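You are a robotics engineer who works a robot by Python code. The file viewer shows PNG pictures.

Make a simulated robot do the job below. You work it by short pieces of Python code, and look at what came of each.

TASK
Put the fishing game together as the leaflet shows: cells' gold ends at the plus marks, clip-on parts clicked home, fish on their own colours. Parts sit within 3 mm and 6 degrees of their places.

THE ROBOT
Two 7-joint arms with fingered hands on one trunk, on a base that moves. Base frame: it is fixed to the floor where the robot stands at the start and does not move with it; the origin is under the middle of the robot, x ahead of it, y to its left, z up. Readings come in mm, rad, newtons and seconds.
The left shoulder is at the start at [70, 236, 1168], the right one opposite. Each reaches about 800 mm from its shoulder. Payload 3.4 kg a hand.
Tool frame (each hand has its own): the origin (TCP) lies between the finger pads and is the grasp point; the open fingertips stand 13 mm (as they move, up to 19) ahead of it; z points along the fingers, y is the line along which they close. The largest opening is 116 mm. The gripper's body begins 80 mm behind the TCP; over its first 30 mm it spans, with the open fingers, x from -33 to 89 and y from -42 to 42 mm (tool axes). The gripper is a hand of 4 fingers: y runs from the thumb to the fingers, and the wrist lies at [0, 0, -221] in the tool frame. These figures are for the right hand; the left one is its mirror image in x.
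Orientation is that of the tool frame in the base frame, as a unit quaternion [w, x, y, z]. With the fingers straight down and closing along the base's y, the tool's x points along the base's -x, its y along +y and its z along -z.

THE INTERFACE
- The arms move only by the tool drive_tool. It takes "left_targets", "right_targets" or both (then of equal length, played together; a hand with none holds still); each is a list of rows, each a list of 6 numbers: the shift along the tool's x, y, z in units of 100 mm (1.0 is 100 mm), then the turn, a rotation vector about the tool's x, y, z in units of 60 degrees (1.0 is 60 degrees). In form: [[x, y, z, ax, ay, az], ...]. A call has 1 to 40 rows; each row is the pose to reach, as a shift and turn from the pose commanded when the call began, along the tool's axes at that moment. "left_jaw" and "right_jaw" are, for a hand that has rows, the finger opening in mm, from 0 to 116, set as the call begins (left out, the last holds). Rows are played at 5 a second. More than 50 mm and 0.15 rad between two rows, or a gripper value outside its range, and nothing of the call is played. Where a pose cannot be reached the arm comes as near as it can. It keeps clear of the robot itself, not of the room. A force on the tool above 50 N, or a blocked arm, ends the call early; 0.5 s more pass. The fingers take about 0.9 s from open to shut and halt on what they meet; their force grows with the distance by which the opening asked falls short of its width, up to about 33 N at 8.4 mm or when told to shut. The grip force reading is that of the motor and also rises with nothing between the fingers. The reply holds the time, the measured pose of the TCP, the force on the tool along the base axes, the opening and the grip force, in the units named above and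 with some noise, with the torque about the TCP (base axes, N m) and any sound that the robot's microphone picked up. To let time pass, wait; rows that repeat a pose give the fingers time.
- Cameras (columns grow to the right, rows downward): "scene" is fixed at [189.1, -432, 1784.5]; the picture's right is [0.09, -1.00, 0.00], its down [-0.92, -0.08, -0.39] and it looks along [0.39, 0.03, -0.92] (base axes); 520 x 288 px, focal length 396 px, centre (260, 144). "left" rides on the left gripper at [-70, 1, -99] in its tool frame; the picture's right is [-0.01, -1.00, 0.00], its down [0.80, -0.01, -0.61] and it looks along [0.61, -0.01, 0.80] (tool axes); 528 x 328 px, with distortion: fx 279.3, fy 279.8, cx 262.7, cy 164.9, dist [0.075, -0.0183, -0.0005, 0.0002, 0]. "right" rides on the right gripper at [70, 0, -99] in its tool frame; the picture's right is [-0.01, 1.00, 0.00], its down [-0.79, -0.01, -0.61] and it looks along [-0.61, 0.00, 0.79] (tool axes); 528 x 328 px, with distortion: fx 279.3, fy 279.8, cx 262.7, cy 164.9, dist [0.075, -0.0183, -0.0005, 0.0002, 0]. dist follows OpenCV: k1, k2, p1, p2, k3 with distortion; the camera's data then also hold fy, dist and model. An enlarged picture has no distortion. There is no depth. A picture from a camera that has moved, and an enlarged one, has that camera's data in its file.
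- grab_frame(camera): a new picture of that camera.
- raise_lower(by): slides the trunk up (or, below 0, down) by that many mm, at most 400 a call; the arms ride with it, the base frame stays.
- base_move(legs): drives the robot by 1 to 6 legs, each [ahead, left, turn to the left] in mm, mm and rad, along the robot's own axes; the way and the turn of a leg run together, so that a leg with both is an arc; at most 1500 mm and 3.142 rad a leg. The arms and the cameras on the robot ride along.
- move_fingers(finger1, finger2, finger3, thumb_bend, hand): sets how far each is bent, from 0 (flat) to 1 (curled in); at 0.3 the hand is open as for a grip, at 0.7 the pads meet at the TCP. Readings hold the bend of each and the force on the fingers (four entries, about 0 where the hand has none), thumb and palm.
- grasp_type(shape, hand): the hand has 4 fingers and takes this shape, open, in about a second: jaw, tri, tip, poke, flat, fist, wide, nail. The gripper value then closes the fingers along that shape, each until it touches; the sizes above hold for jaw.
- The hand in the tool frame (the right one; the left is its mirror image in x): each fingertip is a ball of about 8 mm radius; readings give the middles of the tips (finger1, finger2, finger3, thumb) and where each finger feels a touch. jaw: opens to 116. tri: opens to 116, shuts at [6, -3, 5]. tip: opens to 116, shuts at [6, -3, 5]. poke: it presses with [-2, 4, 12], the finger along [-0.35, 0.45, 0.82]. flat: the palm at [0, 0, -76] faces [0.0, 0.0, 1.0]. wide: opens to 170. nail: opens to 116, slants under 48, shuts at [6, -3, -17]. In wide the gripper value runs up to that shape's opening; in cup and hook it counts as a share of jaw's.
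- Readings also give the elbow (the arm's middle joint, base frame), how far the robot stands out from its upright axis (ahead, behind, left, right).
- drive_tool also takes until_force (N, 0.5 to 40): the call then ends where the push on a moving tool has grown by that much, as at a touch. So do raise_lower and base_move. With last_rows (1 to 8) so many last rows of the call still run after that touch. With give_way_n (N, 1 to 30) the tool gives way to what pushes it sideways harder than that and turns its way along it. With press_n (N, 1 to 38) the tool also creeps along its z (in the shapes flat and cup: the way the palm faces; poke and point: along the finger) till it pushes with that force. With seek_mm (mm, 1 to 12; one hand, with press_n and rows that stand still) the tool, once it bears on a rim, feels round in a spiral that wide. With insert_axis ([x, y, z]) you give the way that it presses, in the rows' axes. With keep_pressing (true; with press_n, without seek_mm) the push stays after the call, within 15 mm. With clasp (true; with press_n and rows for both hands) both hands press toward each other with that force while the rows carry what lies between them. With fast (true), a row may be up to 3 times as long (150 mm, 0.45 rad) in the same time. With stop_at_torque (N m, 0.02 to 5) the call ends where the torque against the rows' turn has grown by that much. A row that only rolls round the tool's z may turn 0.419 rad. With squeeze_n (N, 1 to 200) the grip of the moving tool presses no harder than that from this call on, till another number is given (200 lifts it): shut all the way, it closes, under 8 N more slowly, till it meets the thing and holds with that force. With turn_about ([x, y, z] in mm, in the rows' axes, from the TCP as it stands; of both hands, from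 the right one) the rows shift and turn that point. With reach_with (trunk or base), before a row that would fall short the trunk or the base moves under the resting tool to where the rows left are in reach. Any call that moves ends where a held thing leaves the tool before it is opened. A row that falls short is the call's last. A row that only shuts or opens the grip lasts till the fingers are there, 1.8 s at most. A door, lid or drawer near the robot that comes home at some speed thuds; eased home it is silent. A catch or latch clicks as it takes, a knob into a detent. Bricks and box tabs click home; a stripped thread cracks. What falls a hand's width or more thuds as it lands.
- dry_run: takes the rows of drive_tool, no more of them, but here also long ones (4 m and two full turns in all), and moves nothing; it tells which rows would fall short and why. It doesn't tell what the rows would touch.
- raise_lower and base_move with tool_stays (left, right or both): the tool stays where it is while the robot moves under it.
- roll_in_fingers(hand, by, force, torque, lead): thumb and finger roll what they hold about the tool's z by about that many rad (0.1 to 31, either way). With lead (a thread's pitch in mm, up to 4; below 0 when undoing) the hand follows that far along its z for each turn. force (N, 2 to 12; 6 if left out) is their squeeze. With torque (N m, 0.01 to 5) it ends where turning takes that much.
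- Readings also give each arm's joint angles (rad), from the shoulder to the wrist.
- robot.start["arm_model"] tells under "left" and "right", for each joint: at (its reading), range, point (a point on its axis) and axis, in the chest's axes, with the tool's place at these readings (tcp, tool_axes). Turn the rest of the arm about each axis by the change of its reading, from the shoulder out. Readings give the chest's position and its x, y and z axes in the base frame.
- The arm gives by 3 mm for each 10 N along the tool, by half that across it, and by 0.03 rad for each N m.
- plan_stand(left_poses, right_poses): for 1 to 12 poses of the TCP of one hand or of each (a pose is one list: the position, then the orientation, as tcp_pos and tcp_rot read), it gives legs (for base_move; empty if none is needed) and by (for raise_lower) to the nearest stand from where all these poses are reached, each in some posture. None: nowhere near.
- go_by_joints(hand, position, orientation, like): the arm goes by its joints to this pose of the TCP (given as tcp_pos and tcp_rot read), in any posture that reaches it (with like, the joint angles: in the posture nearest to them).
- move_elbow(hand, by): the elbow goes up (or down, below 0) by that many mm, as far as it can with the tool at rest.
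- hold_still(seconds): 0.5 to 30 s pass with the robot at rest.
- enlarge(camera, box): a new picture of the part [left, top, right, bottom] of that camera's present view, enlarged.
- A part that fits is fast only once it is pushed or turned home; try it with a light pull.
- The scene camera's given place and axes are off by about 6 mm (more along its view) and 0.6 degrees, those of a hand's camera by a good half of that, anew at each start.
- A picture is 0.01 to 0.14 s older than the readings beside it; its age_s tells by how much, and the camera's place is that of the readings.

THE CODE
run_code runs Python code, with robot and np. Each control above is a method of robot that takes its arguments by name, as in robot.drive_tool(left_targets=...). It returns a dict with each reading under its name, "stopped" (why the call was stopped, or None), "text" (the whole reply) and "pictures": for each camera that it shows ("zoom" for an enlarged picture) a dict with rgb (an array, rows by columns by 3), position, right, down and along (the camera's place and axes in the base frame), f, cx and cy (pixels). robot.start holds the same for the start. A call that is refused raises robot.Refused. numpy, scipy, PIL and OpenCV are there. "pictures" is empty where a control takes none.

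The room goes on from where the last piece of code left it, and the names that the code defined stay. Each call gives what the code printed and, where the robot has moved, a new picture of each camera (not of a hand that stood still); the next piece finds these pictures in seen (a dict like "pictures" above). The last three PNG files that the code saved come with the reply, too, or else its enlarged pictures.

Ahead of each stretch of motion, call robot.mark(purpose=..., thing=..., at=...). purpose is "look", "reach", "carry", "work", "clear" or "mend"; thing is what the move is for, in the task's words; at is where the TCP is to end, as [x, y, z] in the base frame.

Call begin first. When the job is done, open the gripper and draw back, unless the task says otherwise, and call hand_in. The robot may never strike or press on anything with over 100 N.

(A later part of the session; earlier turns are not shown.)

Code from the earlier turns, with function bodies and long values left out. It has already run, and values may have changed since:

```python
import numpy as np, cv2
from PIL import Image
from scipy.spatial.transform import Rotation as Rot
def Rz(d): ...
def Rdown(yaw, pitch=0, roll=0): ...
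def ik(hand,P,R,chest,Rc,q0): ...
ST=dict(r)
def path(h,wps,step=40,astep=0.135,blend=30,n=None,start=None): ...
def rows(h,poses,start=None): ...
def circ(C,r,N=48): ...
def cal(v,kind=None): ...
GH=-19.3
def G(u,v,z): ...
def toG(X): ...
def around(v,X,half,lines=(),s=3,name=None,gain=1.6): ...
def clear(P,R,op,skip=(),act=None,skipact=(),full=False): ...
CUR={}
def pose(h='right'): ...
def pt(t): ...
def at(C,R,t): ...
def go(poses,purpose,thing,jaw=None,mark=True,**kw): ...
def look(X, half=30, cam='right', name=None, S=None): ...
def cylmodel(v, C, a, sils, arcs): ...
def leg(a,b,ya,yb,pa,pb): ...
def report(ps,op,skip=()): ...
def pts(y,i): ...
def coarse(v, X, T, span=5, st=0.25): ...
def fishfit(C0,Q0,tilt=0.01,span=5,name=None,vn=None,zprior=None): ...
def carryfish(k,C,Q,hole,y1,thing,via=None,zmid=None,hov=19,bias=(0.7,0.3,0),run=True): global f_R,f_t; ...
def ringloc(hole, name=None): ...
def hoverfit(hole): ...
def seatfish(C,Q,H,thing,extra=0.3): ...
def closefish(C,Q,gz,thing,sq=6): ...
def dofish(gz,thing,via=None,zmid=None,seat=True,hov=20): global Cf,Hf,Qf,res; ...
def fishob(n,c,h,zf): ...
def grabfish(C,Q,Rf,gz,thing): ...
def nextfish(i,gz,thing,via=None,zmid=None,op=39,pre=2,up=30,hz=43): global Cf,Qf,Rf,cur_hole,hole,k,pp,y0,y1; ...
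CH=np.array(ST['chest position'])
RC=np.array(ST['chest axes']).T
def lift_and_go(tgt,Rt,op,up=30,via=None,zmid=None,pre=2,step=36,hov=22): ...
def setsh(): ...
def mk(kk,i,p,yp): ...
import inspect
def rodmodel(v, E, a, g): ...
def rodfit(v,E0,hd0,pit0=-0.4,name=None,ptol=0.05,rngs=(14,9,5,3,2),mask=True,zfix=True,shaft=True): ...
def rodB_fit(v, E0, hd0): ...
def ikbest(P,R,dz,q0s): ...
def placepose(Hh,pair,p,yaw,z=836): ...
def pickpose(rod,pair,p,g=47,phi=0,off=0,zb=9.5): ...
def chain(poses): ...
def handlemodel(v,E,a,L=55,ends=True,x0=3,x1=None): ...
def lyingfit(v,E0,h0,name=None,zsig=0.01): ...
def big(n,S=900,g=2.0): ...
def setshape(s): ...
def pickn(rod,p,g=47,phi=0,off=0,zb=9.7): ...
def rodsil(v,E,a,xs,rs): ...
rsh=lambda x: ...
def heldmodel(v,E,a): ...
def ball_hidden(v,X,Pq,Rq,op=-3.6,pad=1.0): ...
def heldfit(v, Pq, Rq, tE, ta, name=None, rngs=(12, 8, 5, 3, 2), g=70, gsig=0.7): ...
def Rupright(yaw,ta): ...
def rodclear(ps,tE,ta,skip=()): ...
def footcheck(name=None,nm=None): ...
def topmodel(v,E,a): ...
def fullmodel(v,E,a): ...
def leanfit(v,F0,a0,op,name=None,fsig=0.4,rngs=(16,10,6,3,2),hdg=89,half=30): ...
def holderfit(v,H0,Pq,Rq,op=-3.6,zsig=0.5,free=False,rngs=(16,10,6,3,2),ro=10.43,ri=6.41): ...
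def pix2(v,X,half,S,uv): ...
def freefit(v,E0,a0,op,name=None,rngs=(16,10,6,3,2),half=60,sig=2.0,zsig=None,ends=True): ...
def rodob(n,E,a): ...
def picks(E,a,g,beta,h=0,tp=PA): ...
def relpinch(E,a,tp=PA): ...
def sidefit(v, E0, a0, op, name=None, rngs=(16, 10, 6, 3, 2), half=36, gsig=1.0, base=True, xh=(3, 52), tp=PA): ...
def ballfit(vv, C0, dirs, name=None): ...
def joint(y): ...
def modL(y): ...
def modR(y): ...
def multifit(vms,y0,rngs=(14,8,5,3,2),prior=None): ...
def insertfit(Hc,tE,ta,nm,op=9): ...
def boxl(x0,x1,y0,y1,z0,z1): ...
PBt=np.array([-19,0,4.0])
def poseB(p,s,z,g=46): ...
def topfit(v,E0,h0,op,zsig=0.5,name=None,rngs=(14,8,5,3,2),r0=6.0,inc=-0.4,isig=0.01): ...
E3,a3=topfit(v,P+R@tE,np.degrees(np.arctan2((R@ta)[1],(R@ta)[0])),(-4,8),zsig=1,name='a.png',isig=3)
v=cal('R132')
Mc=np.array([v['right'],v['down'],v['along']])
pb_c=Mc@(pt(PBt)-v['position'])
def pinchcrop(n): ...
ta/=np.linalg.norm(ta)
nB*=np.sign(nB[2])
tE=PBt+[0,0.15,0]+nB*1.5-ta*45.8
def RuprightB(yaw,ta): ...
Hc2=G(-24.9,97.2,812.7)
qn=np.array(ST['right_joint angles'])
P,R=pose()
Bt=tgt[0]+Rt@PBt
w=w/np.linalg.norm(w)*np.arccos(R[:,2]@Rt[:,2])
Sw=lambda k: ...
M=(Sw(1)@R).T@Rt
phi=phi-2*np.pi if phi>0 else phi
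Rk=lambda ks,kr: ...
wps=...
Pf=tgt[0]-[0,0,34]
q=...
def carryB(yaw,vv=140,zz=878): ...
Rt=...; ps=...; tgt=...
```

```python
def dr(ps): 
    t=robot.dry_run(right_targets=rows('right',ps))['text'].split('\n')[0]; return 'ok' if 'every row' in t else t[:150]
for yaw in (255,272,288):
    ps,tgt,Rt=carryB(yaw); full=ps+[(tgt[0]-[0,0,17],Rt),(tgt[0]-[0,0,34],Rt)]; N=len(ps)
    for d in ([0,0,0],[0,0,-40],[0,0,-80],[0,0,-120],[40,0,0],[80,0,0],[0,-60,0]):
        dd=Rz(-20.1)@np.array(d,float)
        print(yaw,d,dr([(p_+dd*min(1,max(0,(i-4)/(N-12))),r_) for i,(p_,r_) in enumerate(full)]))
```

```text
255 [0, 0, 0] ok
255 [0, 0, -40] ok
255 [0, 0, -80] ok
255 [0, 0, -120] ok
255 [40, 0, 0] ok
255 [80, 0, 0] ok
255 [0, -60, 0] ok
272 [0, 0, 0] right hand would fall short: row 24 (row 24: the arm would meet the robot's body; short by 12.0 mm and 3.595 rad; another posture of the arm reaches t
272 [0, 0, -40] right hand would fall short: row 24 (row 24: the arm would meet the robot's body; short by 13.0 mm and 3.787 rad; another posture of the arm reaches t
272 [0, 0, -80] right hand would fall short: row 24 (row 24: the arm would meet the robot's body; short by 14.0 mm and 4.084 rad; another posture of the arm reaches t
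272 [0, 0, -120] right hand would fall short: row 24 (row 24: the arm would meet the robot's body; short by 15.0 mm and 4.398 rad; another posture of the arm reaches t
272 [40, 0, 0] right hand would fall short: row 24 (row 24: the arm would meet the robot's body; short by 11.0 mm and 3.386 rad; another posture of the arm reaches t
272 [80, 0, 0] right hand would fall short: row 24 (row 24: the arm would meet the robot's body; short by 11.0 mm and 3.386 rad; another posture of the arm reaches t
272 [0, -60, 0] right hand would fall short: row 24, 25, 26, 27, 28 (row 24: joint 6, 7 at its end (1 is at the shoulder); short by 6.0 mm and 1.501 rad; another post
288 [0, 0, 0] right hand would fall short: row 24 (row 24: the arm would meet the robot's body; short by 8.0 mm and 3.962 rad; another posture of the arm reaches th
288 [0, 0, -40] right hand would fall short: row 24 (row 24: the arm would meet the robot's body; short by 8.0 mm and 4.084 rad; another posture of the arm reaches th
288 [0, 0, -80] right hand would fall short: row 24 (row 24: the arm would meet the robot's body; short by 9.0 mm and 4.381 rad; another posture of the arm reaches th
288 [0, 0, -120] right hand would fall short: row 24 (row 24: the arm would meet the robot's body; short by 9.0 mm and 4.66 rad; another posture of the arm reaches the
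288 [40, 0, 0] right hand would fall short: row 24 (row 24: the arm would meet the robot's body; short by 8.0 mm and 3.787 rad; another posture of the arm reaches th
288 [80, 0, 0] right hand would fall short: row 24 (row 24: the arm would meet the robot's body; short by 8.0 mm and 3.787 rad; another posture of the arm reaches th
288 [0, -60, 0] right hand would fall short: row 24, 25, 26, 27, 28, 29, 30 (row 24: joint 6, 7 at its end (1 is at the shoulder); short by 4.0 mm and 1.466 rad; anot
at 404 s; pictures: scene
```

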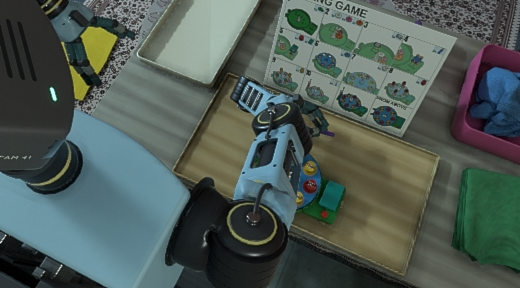

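```python
rows_old=rows
def rows(h,poses):
    out=[list(x) for x in rows_old(h,poses)]; prev=np.zeros(3)
    for x in out:
        r_=np.array(x[3:])*np.radians(60); th=np.linalg.norm(r_)
        if th>1:
            alt=r_*(th-2*np.pi)/th
            if np.linalg.norm(alt-prev)<np.linalg.norm(r_-prev): r_=alt
        prev=r_; x[3:]=[float(c) for c in r_/np.radians(60)]
    return out
for yaw in (280,290):
    ps,tgt,Rt=carryB(yaw); full=ps+[(tgt[0]-[0,0,17],Rt),(tgt[0]-[0,0,34],Rt)]
    X=np.array(rows('right',ps)); print(yaw,len(ps),dr(full),np.linalg.norm(np.diff(X[:,3:],axis=0),axis=1).max()*np.radians(60),np.linalg.norm(np.diff(X[:,:3],axis=0),axis=1).max()*100)
```

```text
280 27 ok 0.1551534929825012 19.94741316754099
290 28 ok 0.1602594309791346 19.473076065976205
at 404 s; pictures: scene
```

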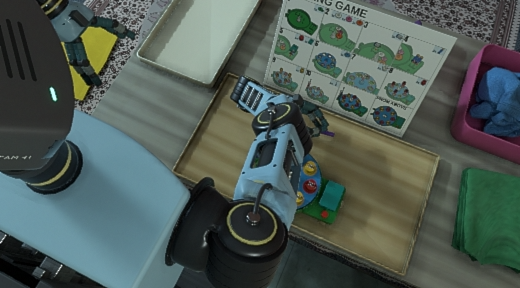

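```python
src=inspect.getsource(carryB).replace('astep=0.143','astep=0.131'); exec(src)
ps,tgt,Rt=carryB(289); X=np.array(rows('right',ps)); stp=np.linalg.norm(np.diff(np.vstack([np.zeros(3),X[:,3:]]),axis=0),axis=1).max()*np.radians(60); print(len(ps),stp)
if stp<0.15 and dr(ps)=='ok':
    r=go(ps,'carry','fishing rod')
    P,R=pose(); v=look(pt(PBt)+[0,0,-12],70,name='R133'); E=P+R@tE; a=R@ta
    around(v,pt(PBt)+[0,0,-20],55,[handlemodel(v,E,a)[0],circ(Hc2,10.43),circ(Hc2,6.41)],1100,'a.png',1.5)
    vl=look(Hc2+[0,0,15],45,cam='left',name='L41'); around(vl,Hc2+[0,0,12],36,[handlemodel(vl,E,a)[0],circ(Hc2,10.43),circ(Hc2,6.41)],1000,'b.png',1.4)
    Image.fromarray(np.hstack([pinchcrop('R132'),pinchcrop('R133')])).save('c.png')
```

```text
30 0.1483516010891611
t 410.1 stop None P [ 501.6  -347.92  863.49] yaw/pitch/roll [-71.02  24.98  -0.83] F [-0.4, 0.1, 0.4] w 0.0 gf 5.1
  q [1.559, 0.051, -2.354, 2.082, -2.047, 1.351, -1.614] el [512.4, -490.3, 1260.2] tips [[19.4, 7.1, 4.0], [-18.8, 11.4, 5.0], [-18.9, -11.3, 4.5], [18.1, -4.5, 4.3]] ff [0.1, 5.4, 5.3, 0.0, 0.0, 0.0]
  >> right_touch: [-, [-19.0, 5.8, 5.0], [-18.6, -5.0, 5.2], -]
  >> right joints allow a turn about the tool's z of: [5.236, -1.571]
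  err [-0.52  0.71  0.33] [-0.16 -0.09 -0.37]
at 410 s; pictures: scene, right, a.png, b.png, c.png
```

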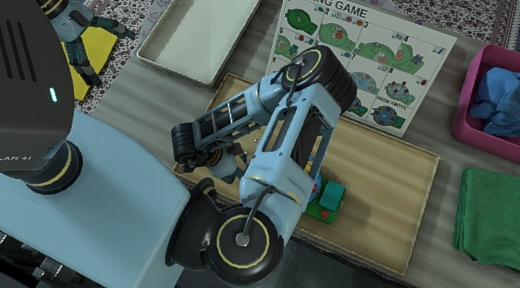

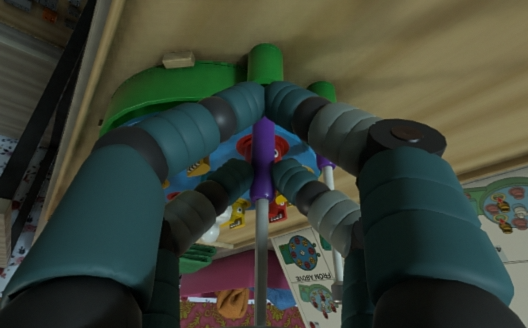

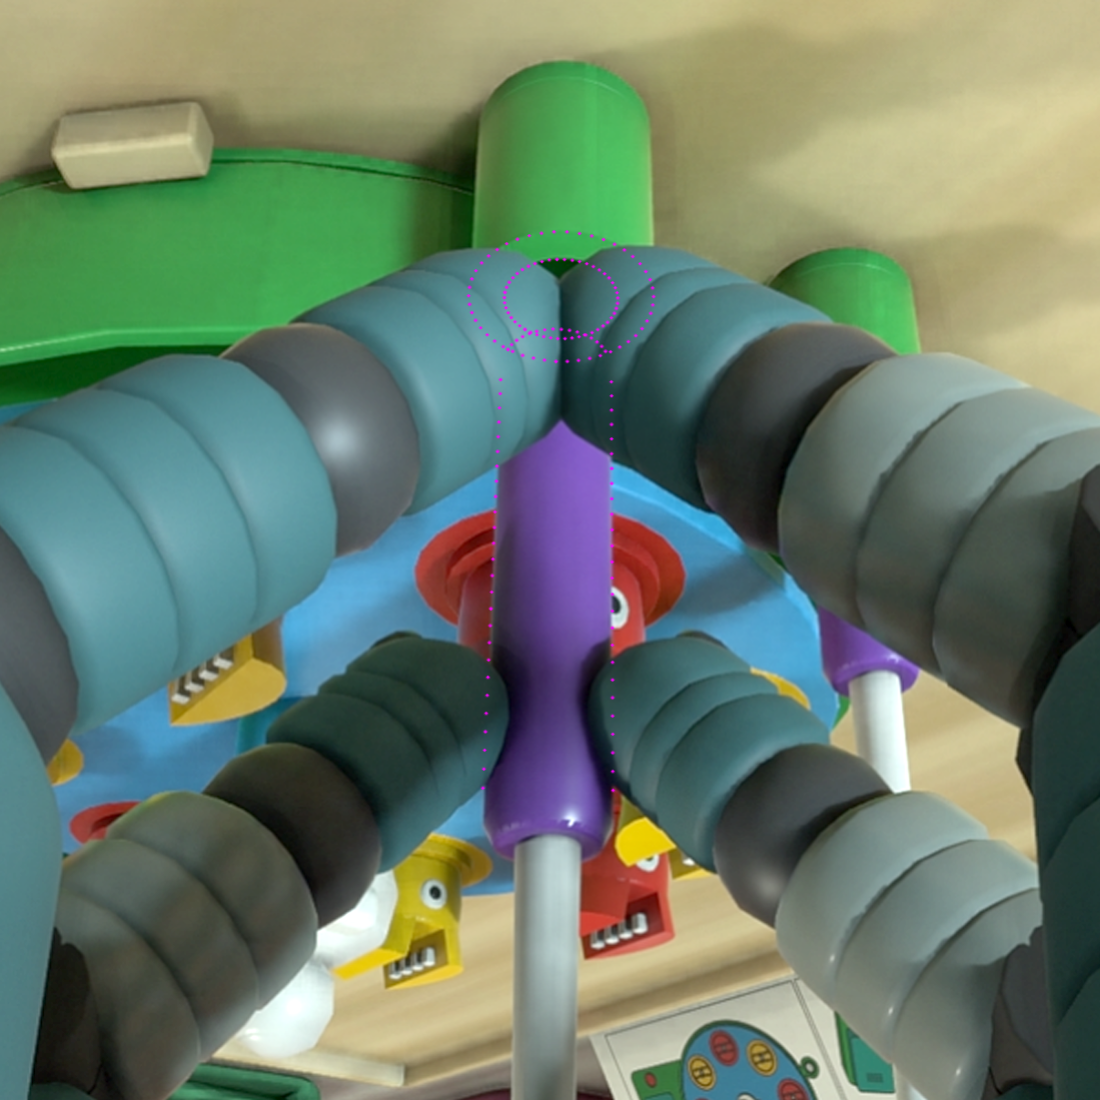

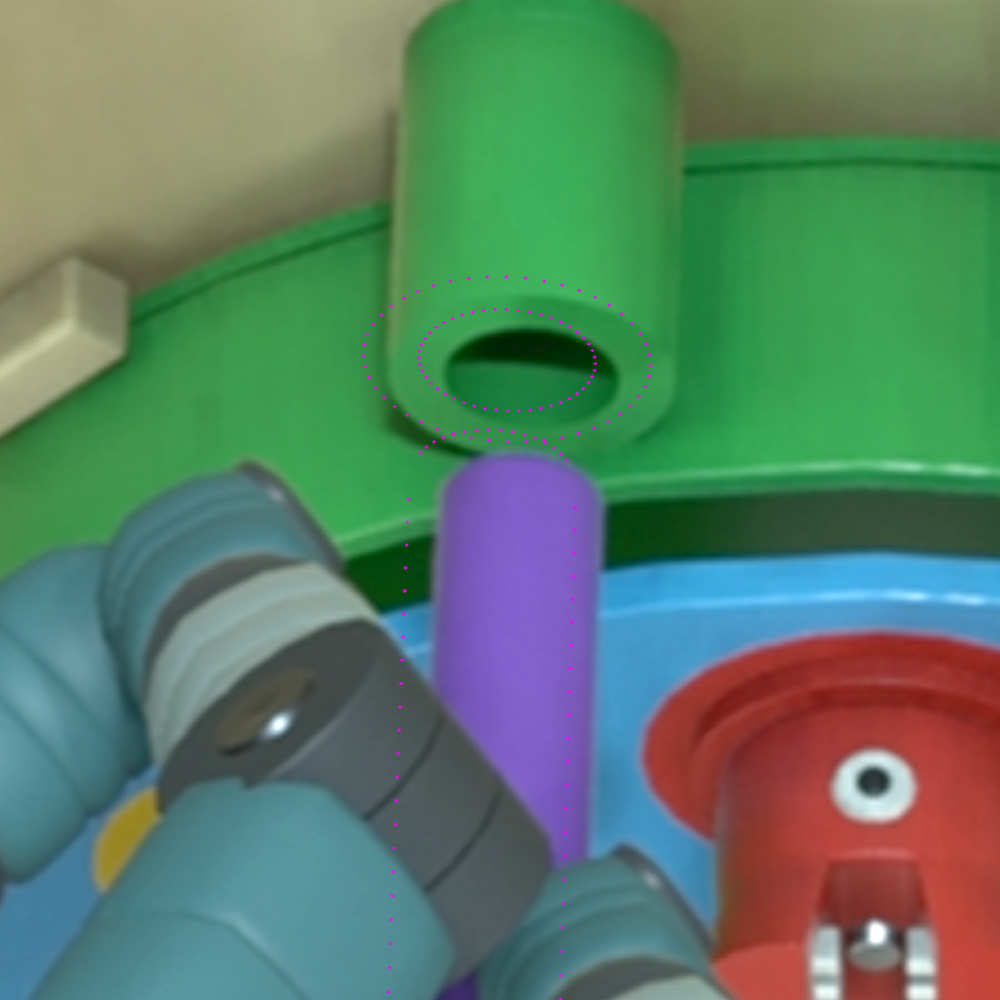

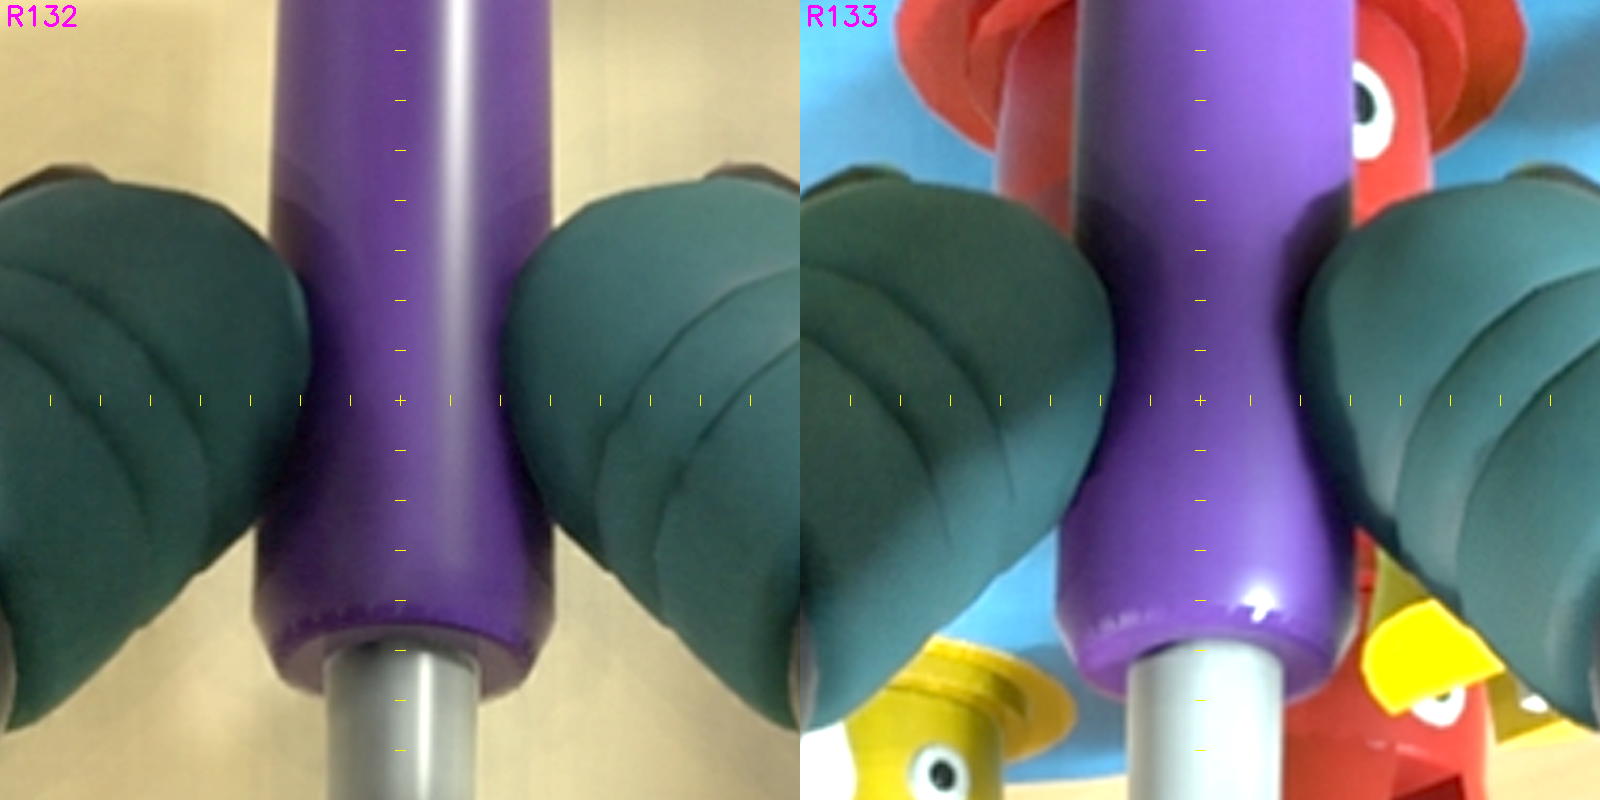

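```python
def ringm(v,Hn,r,a0,a1,n):
    w=v['position']-Hn; t=np.arctan2(w[1],w[0])+np.radians(np.linspace(a0,a1,n)); return Hn+r*np.c_[np.cos(t),np.sin(t),0*t],np.c_[-np.sin(t),np.cos(t),0*t]
cat=lambda *ms:(np.vstack([m[0] for m in ms]),np.vstack([m[1] for m in ms]))
ZU=np.array([0,0,1.])
def jointfit(v,vl,E0,H0,bias0,a0,lrod=(2,14),rhold=(-25,-3),foot=True,lring=True,tag=''):
    P,R=pose(); w=H0-vl['position']; w/=np.linalg.norm(w); b1=np.cross(w,ZU); b1/=np.linalg.norm(b1); b2=np.cross(w,b1)
    def un(y):
        a=np.array([np.radians(y[6]),np.radians(y[7]),1.]); return y[:3],y[3:6],a/np.linalg.norm(a),y[8]*b1+y[9]*b2
    def mR(y):
        E,Hn,a,b=un(y); xs=np.linspace(62,100,16)
        return cat(rodsil(v,E,a,xs,rsh(xs)),cylmodel(v,E,a,[(19,36,6,14),(52,54.5,6,3)],[(56.5,3.1,50,8)]),cylmodel(v,Hn,ZU,[(*rhold,10.43,12)],[(-26.5,10.43,60,14)]))
    def mL(y):
        E,Hn,a,b=un(y); ms=[cylmodel(vl,E+b,a,[(*lrod,6,12)],[(0.6,5.8,55,12)] if foot else []),cylmodel(vl,Hn+b,ZU,[(-24,-2,10.43,12)],[])]
        if lring: ms+=[ringm(vl,Hn+b,6.41,*lring_(lring),26),ringm(vl,Hn+b,10.43,-80,80,14)]
        return cat(*ms)
    lring_=lambda x:(-170,170) if x is True else x
    y0=np.r_[E0,H0,np.degrees(a0[:2]),bias0@b1,bias0@b2]
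    def prior(y):
        E,Hn,a,b=un(y); return np.r_[(Hn[2]-H0[2])/1.0,(E-E0)/2.0,(y[6:8]-y0[6:8])/1.0]*0.3
    y,e=multifit([(v,mR),(vl,mL)],y0,(10,6,4,3,2),prior); E,Hn,a,b=un(y); yw=np.degrees(np.arctan2(-R[1,0],-R[0,0]))
    print('foot-hole (along, across, z)',(Rz(-yw)@(E-Hn)).round(2),'lean',np.degrees(Rz(-yw)@a)[:2].round(2),'holder',toG(Hn).round(2),'bias',b.round(2),'e',round(e,2)); relpinch(E,a,PBt)
    around(v,Hn+[0,0,22],48,[mR(y)[0]],1000,'a.png',1.5); around(vl,Hn+b+[0,0,2],26,[mL(y)[0]],1000,'b.png',1.4)
    return E,Hn,a,b
v=cal('R133'); vl=cal('L41'); P,R=pose()
w=Hc2-vl['position']; w/=np.linalg.norm(w); b0=(vl['right']*26+vl['down']*19)/13.9
E,Hn,a,bL=jointfit(v,vl,P+R@tE,Hc2,b0,R@ta)
```

```text
foot-hole (along, across, z) [-0.32 -0.52  9.31] lean [-0.21  0.11] holder [-25.03  97.5  812.91] bias [ 1.52 -1.42  1.01] e 0.27
g 45.7 h 1.55 y 0.2 beta 65.2 swing -0.65
at 410 s; pictures: a.png, b.png
```

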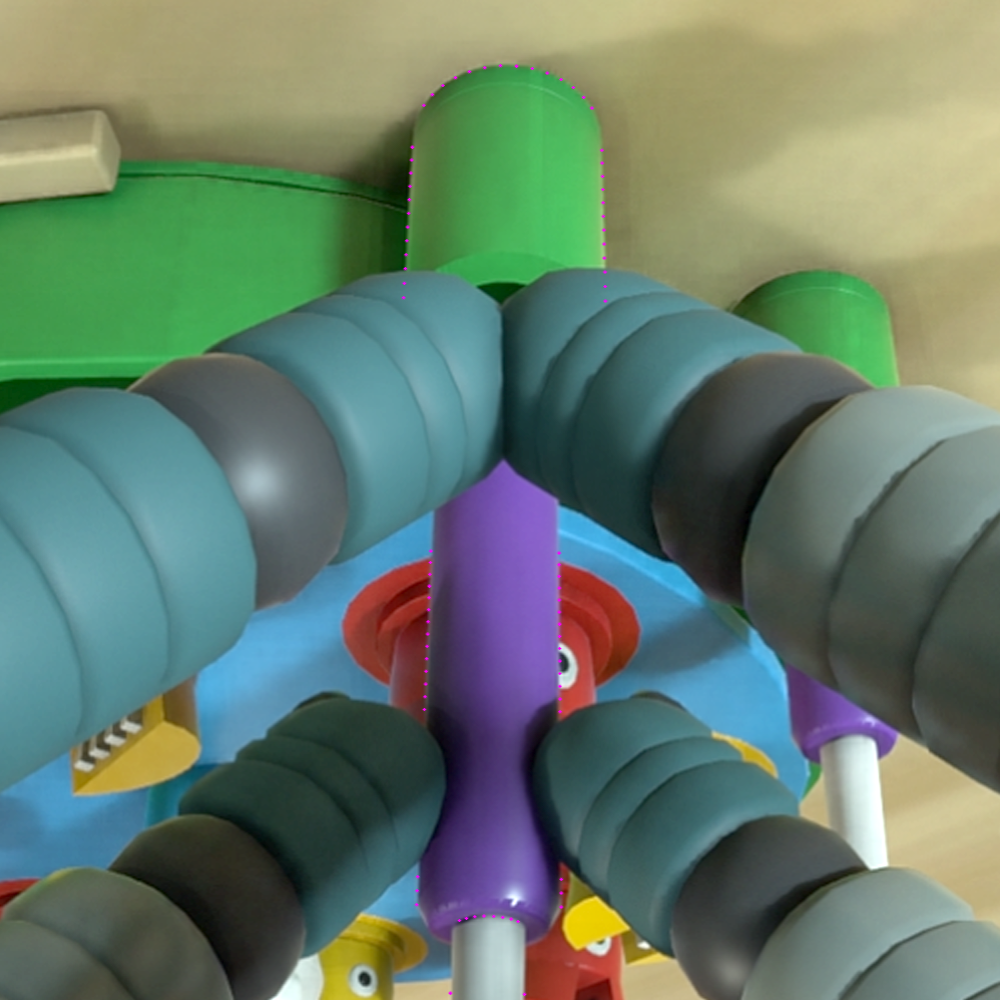

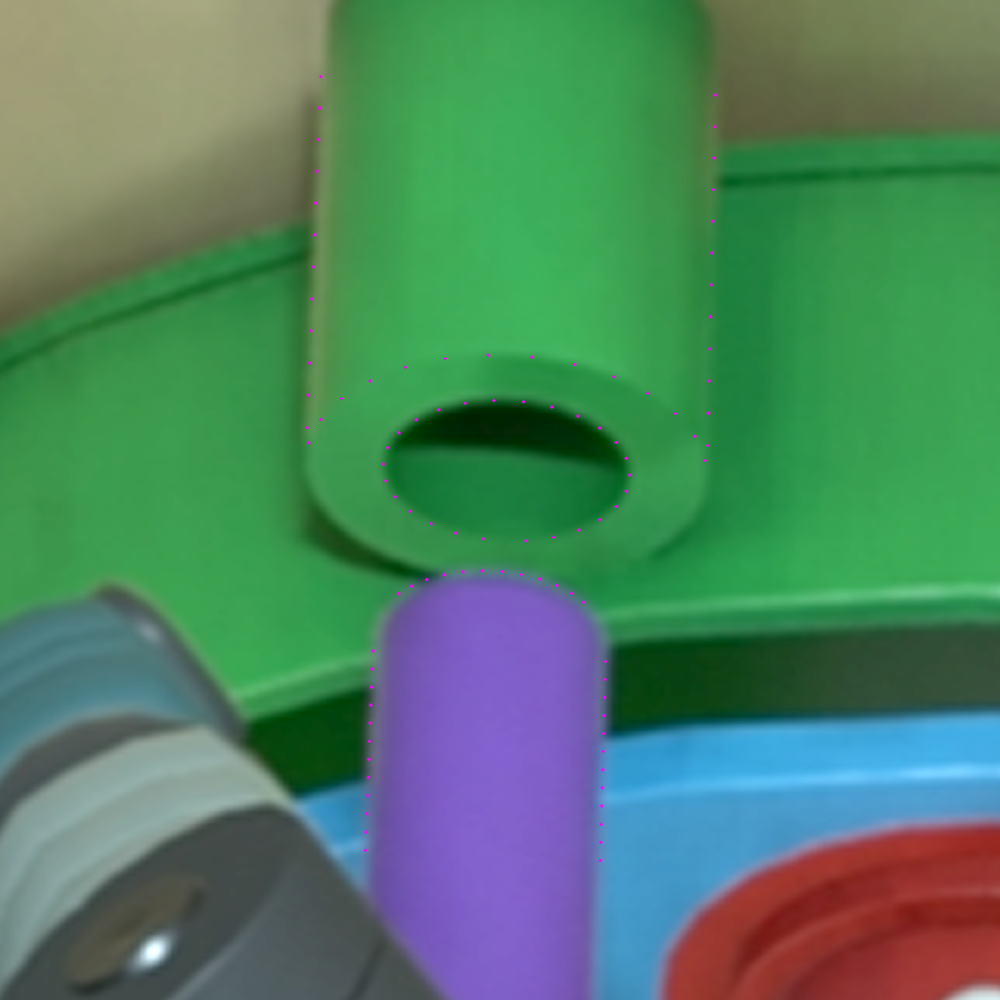

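```python
P,R=pose(); tE=R.T@(E-P); ta=R.T@a; yw=-71; d=Rz(yw)@np.array([0.32,0.52,0])
r=go([(P+d*k+[0,0,-z],R) for k,z in ((0.6,2),(1,5),(1,7))],'carry','fishing rod',until_force=2.5)
P,R=pose(); v=look(pt(PBt)+[0,0,-12],70,name='R134'); vl=look(Hc2+[0,0,10],40,cam='left',name='L42')
E,Hn,a,bL=jointfit(v,vl,P+R@tE,Hn,bL,R@ta,rhold=(-25,-11),lring=(-95,95),lrod=(3,13))
```

```text
t 411.1 stop None P [ 502.99 -347.41  858.17] yaw/pitch/roll [-71.06  24.97  -0.8 ] F [0.1, -0.8, -0.6] w 0.0 gf 4.9
  q [1.546, 0.045, -2.365, 2.061, -2.054, 1.342, -1.618] el [511.8, -487.6, 1259.9] tips [[19.4, 7.1, 4.0], [-18.8, 11.4, 5.0], [-18.9, -11.3, 4.5], [18.1, -4.5, 4.3]] ff [0.0, 5.3, 5.4, 0.0, 0.1, 0.1]
  >> right_touch: [-, [-19.4, 5.9, 4.7], [-18.9, -4.8, 5.1], -]
  >> right joints allow a turn about the tool's z of: [5.236, -1.396]
  err [0.79 0.64 1.68] [ 0.02 -0.03 -0.03]
foot-hole (along, across, z) [0.96 0.33 1.32] lean [ 2.51 -0.08] holder [-26.15 100.24 815.02] bias [ 2.79 -1.89  0.89] e 0.25
g 46.2 h 2.21 y 0.25 beta 62.5 swing -0.79
at 411 s; pictures: scene, right, a.png, b.png
```

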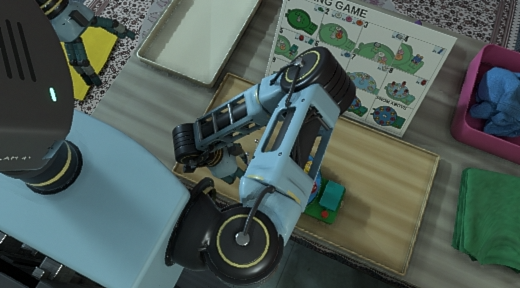

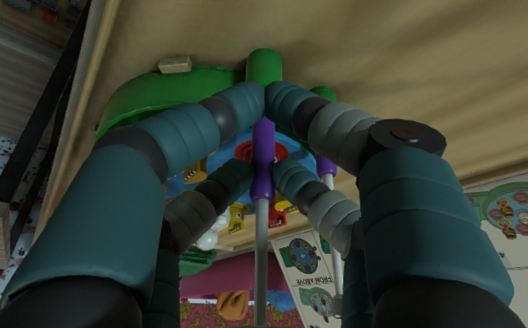

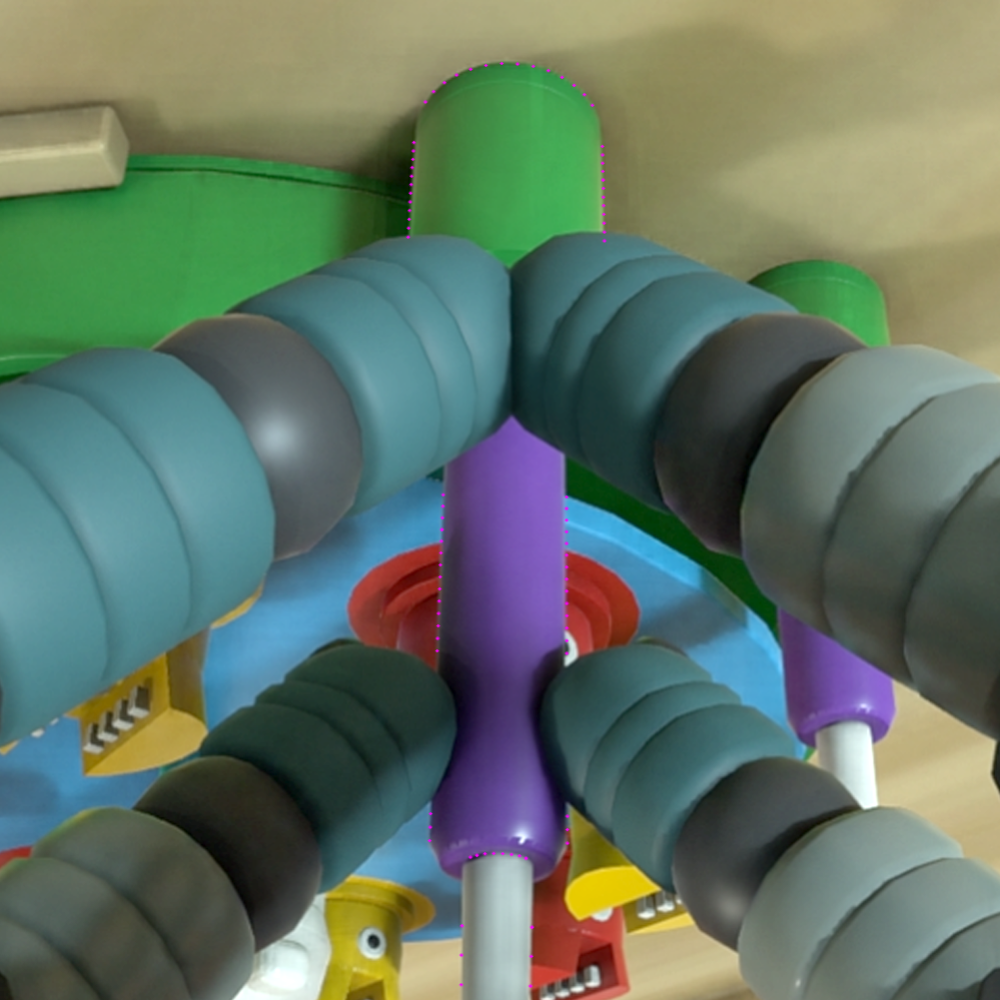

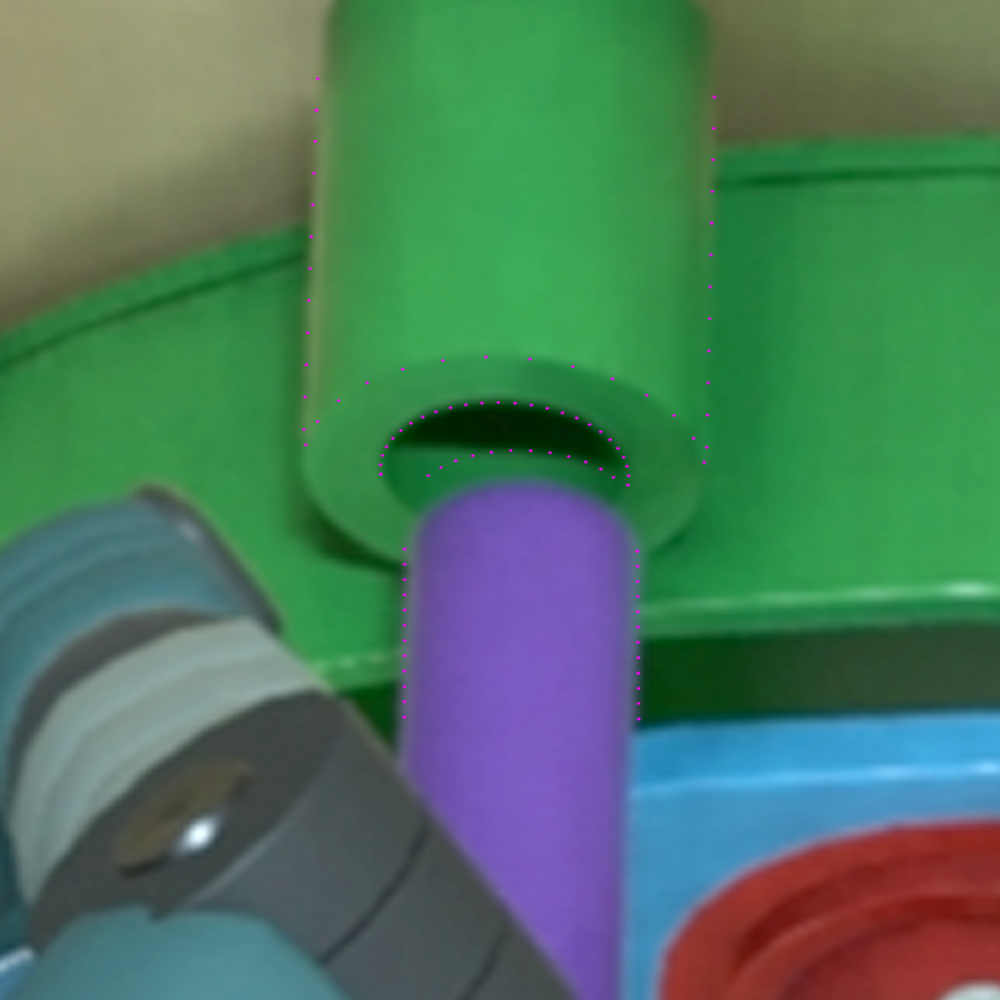

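```python
import inspect
P,R=pose(); print(P,R, tE,ta, Hc2)
print('foot',pt(tE),'axis',R@ta)
print(CUR.keys())
```

```text
[ 502.99 -347.41  858.17] [[-0.29  0.95  0.12]
 [ 0.86  0.32 -0.4 ]
 [-0.42 -0.01 -0.91]] [-1.27  0.72 46.12] [-0.42 -0.01 -0.91] [ 508.98 -367.87  812.7 ]
foot [ 509.76 -366.89  816.89] axis [0. 0. 1.]
dict_keys(['p', 'pose', 'fix'])
at 411 s; pictures: none, as the robot has not moved
```

```python
vR=look(Hc2,22,'right',name='R140'); vL=look(Hc2,22,'left',name='L50')
a=around(vR,Hc2+[0,0,2],16,[],900,None,1.8); b=around(vL,Hc2+[0,0,2],16,[],900,None,1.8)
Image.fromarray(np.hstack([a,b])).save('/tmp/s1.png')
print(vR['position'],vR['right'],vL['position'],vL['right'])
```

```text
[ 473.46 -251.77  919.04] [ 0.95  0.31 -0.02] [ 694.52   52.22 1123.44] [ 0.94 -0.33 -0.  ]
at 411 s; pictures: s1.png
```

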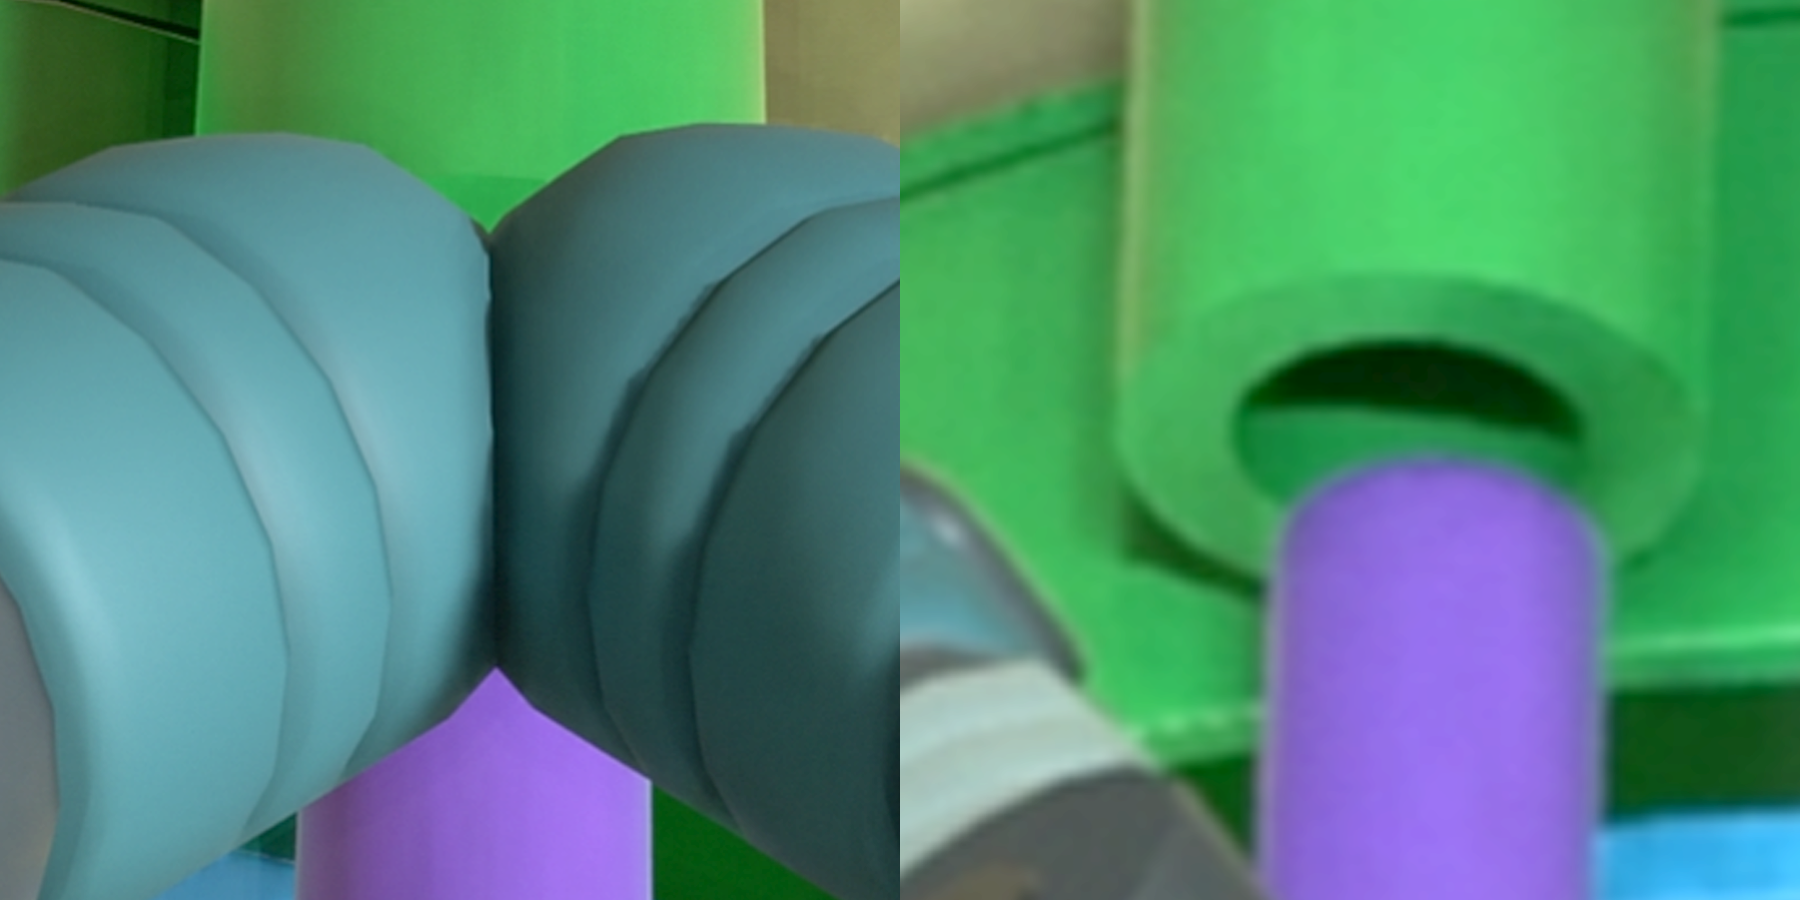

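```python
P,R=pose()
T=P+np.array([-0.66,0.95,-2.3])
r=go([(P+(T-P)*0.6,R),(T,R)],'carry','second rod into its holder')
vR=look(Hc2,22,'right',name='R141'); vL=look(Hc2,22,'left',name='L51')
a=around(vR,Hc2+[0,0,2],16,[],900,None,1.8); b=around(vL,Hc2+[0,0,2],16,[],900,None,1.8)
Image.fromarray(np.hstack([a,b])).save('/tmp/s1.png')
```

```text
t 411.8 stop None P [ 503.29 -347.7   854.28] yaw/pitch/roll [-71.01  25.08  -1.  ] F [0.1, -0.5, -0.2] w 0.0 gf 5.4
  q [1.538, 0.042, -2.368, 2.054, -2.059, 1.34, -1.616] el [512.1, -487.7, 1254.4] tips [[19.4, 7.1, 4.0], [-18.8, 11.4, 5.0], [-18.9, -11.3, 4.5], [18.1, -4.5, 4.3]] ff [0.0, 5.5, 5.3, 0.0, 0.0, 0.1]
  >> right_touch: [-, [-18.3, 6.4, 5.0], [-18.7, -5.2, 5.1], -]
  >> right joints allow a turn about the tool's z of: [5.236, -1.396]
  err [ 0.97 -1.24 -1.59] [-0.17  0.14 -0.03]
at 412 s; pictures: scene, s1.png
```

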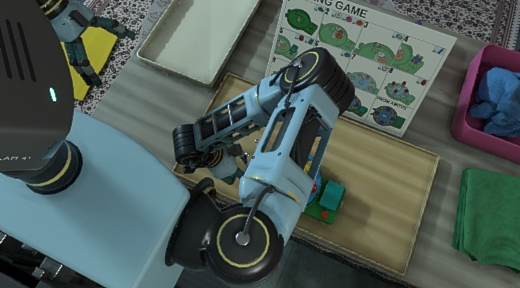

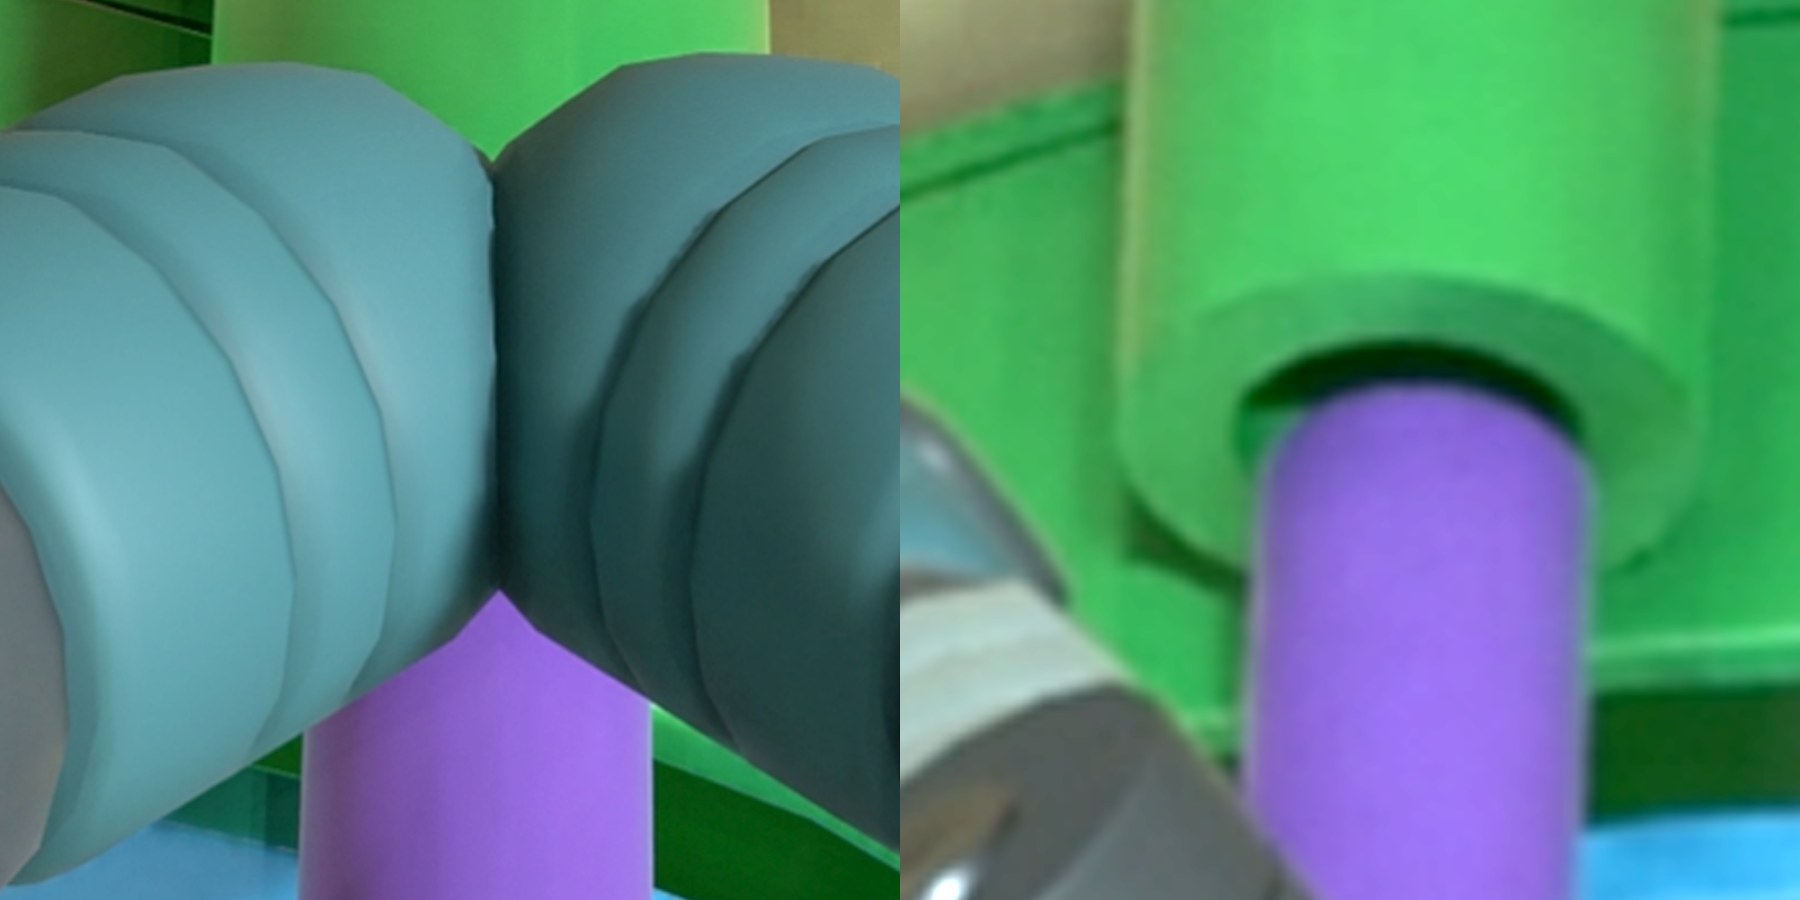

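```python
P,R=pose()
T=P+np.array([-0.22,0.7,-0.5])
r=go([(T,R),(T,R)],'carry','second rod into its holder')
vR=look(Hc2,22,'right',name='R142'); vL=look(Hc2,22,'left',name='L52')
a=around(vR,Hc2+[0,0,2],16,[],900,None,1.8); b=around(vL,Hc2+[0,0,2],16,[],900,None,1.8)
Image.fromarray(np.hstack([a,b])).save('/tmp/s1.png')
```

```text
t 412.5 stop None P [ 500.71 -346.31  853.95] yaw/pitch/roll [-71.07  25.07  -0.98] F [-0.2, -0.8, 0.2] w 0.0 gf 5.4
  q [1.534, 0.037, -2.367, 2.054, -2.059, 1.342, -1.613] el [513.1, -487.0, 1251.4] tips [[19.4, 7.1, 4.0], [-18.8, 11.4, 5.0], [-18.9, -11.3, 4.5], [18.1, -4.5, 4.3]] ff [0.0, 5.4, 5.3, 0.1, 0.0, 0.0]
  >> right_touch: [-, [-19.0, 5.4, 4.9], [-18.8, -5.6, 4.5], -]
  >> right joints allow a turn about the tool's z of: [5.236, -1.571]
  err [-2.36  0.69  0.17] [ 0.02 -0.01 -0.06]
at 413 s; pictures: scene, s1.png
```

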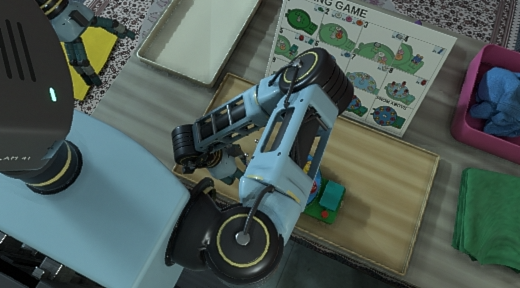

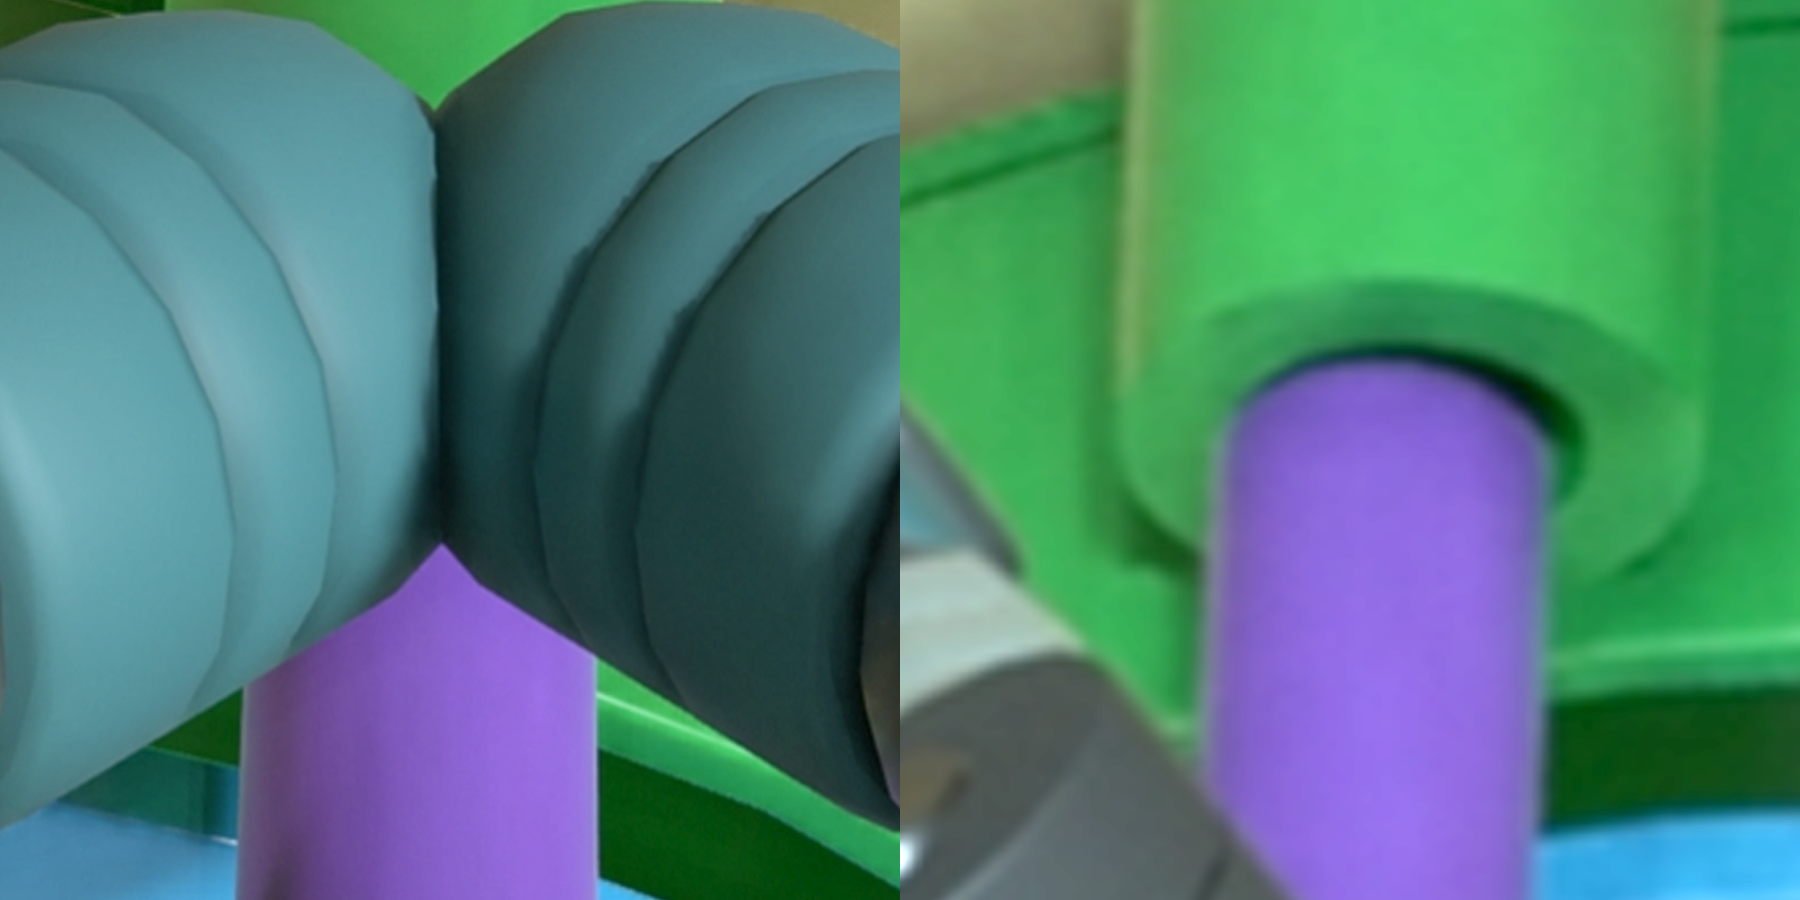

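```python
P,R=pose()
T=P+np.array([0.55,-0.55,0.0])
r=go([(T,R),(T,R)],'carry','second rod into its holder')
vR=look(Hc2,22,'right',name='R143'); vL=look(Hc2,22,'left',name='L53')
a=around(vR,Hc2+[0,0,-1],16,[],900,None,1.8); b=around(vL,Hc2+[0,0,2],16,[],900,None,1.8)
Image.fromarray(np.hstack([a,b])).save('/tmp/s1.png')
```

```text
t 413.3 stop None P [ 501.81 -347.05  853.81] yaw/pitch/roll [-71.14  25.04  -0.84] F [-0.2, 0.3, -0.1] w 0.0 gf 5.3
  q [1.536, 0.04, -2.368, 2.054, -2.059, 1.34, -1.614] el [513.1, -487.0, 1251.4] tips [[19.4, 7.1, 4.0], [-18.8, 11.4, 5.0], [-18.9, -11.3, 4.5], [18.1, -4.5, 4.3]] ff [0.1, 5.3, 5.4, 0.1, 0.0, 0.0]
  >> right_touch: [-, [-19.2, 5.7, 4.7], [-19.7, -4.7, 5.1], -]
  >> right joints allow a turn about the tool's z of: [5.236, -1.396]
  err [ 0.55 -0.19 -0.14] [ 0.06 -0.11 -0.01]
at 413 s; pictures: scene, s1.png
```

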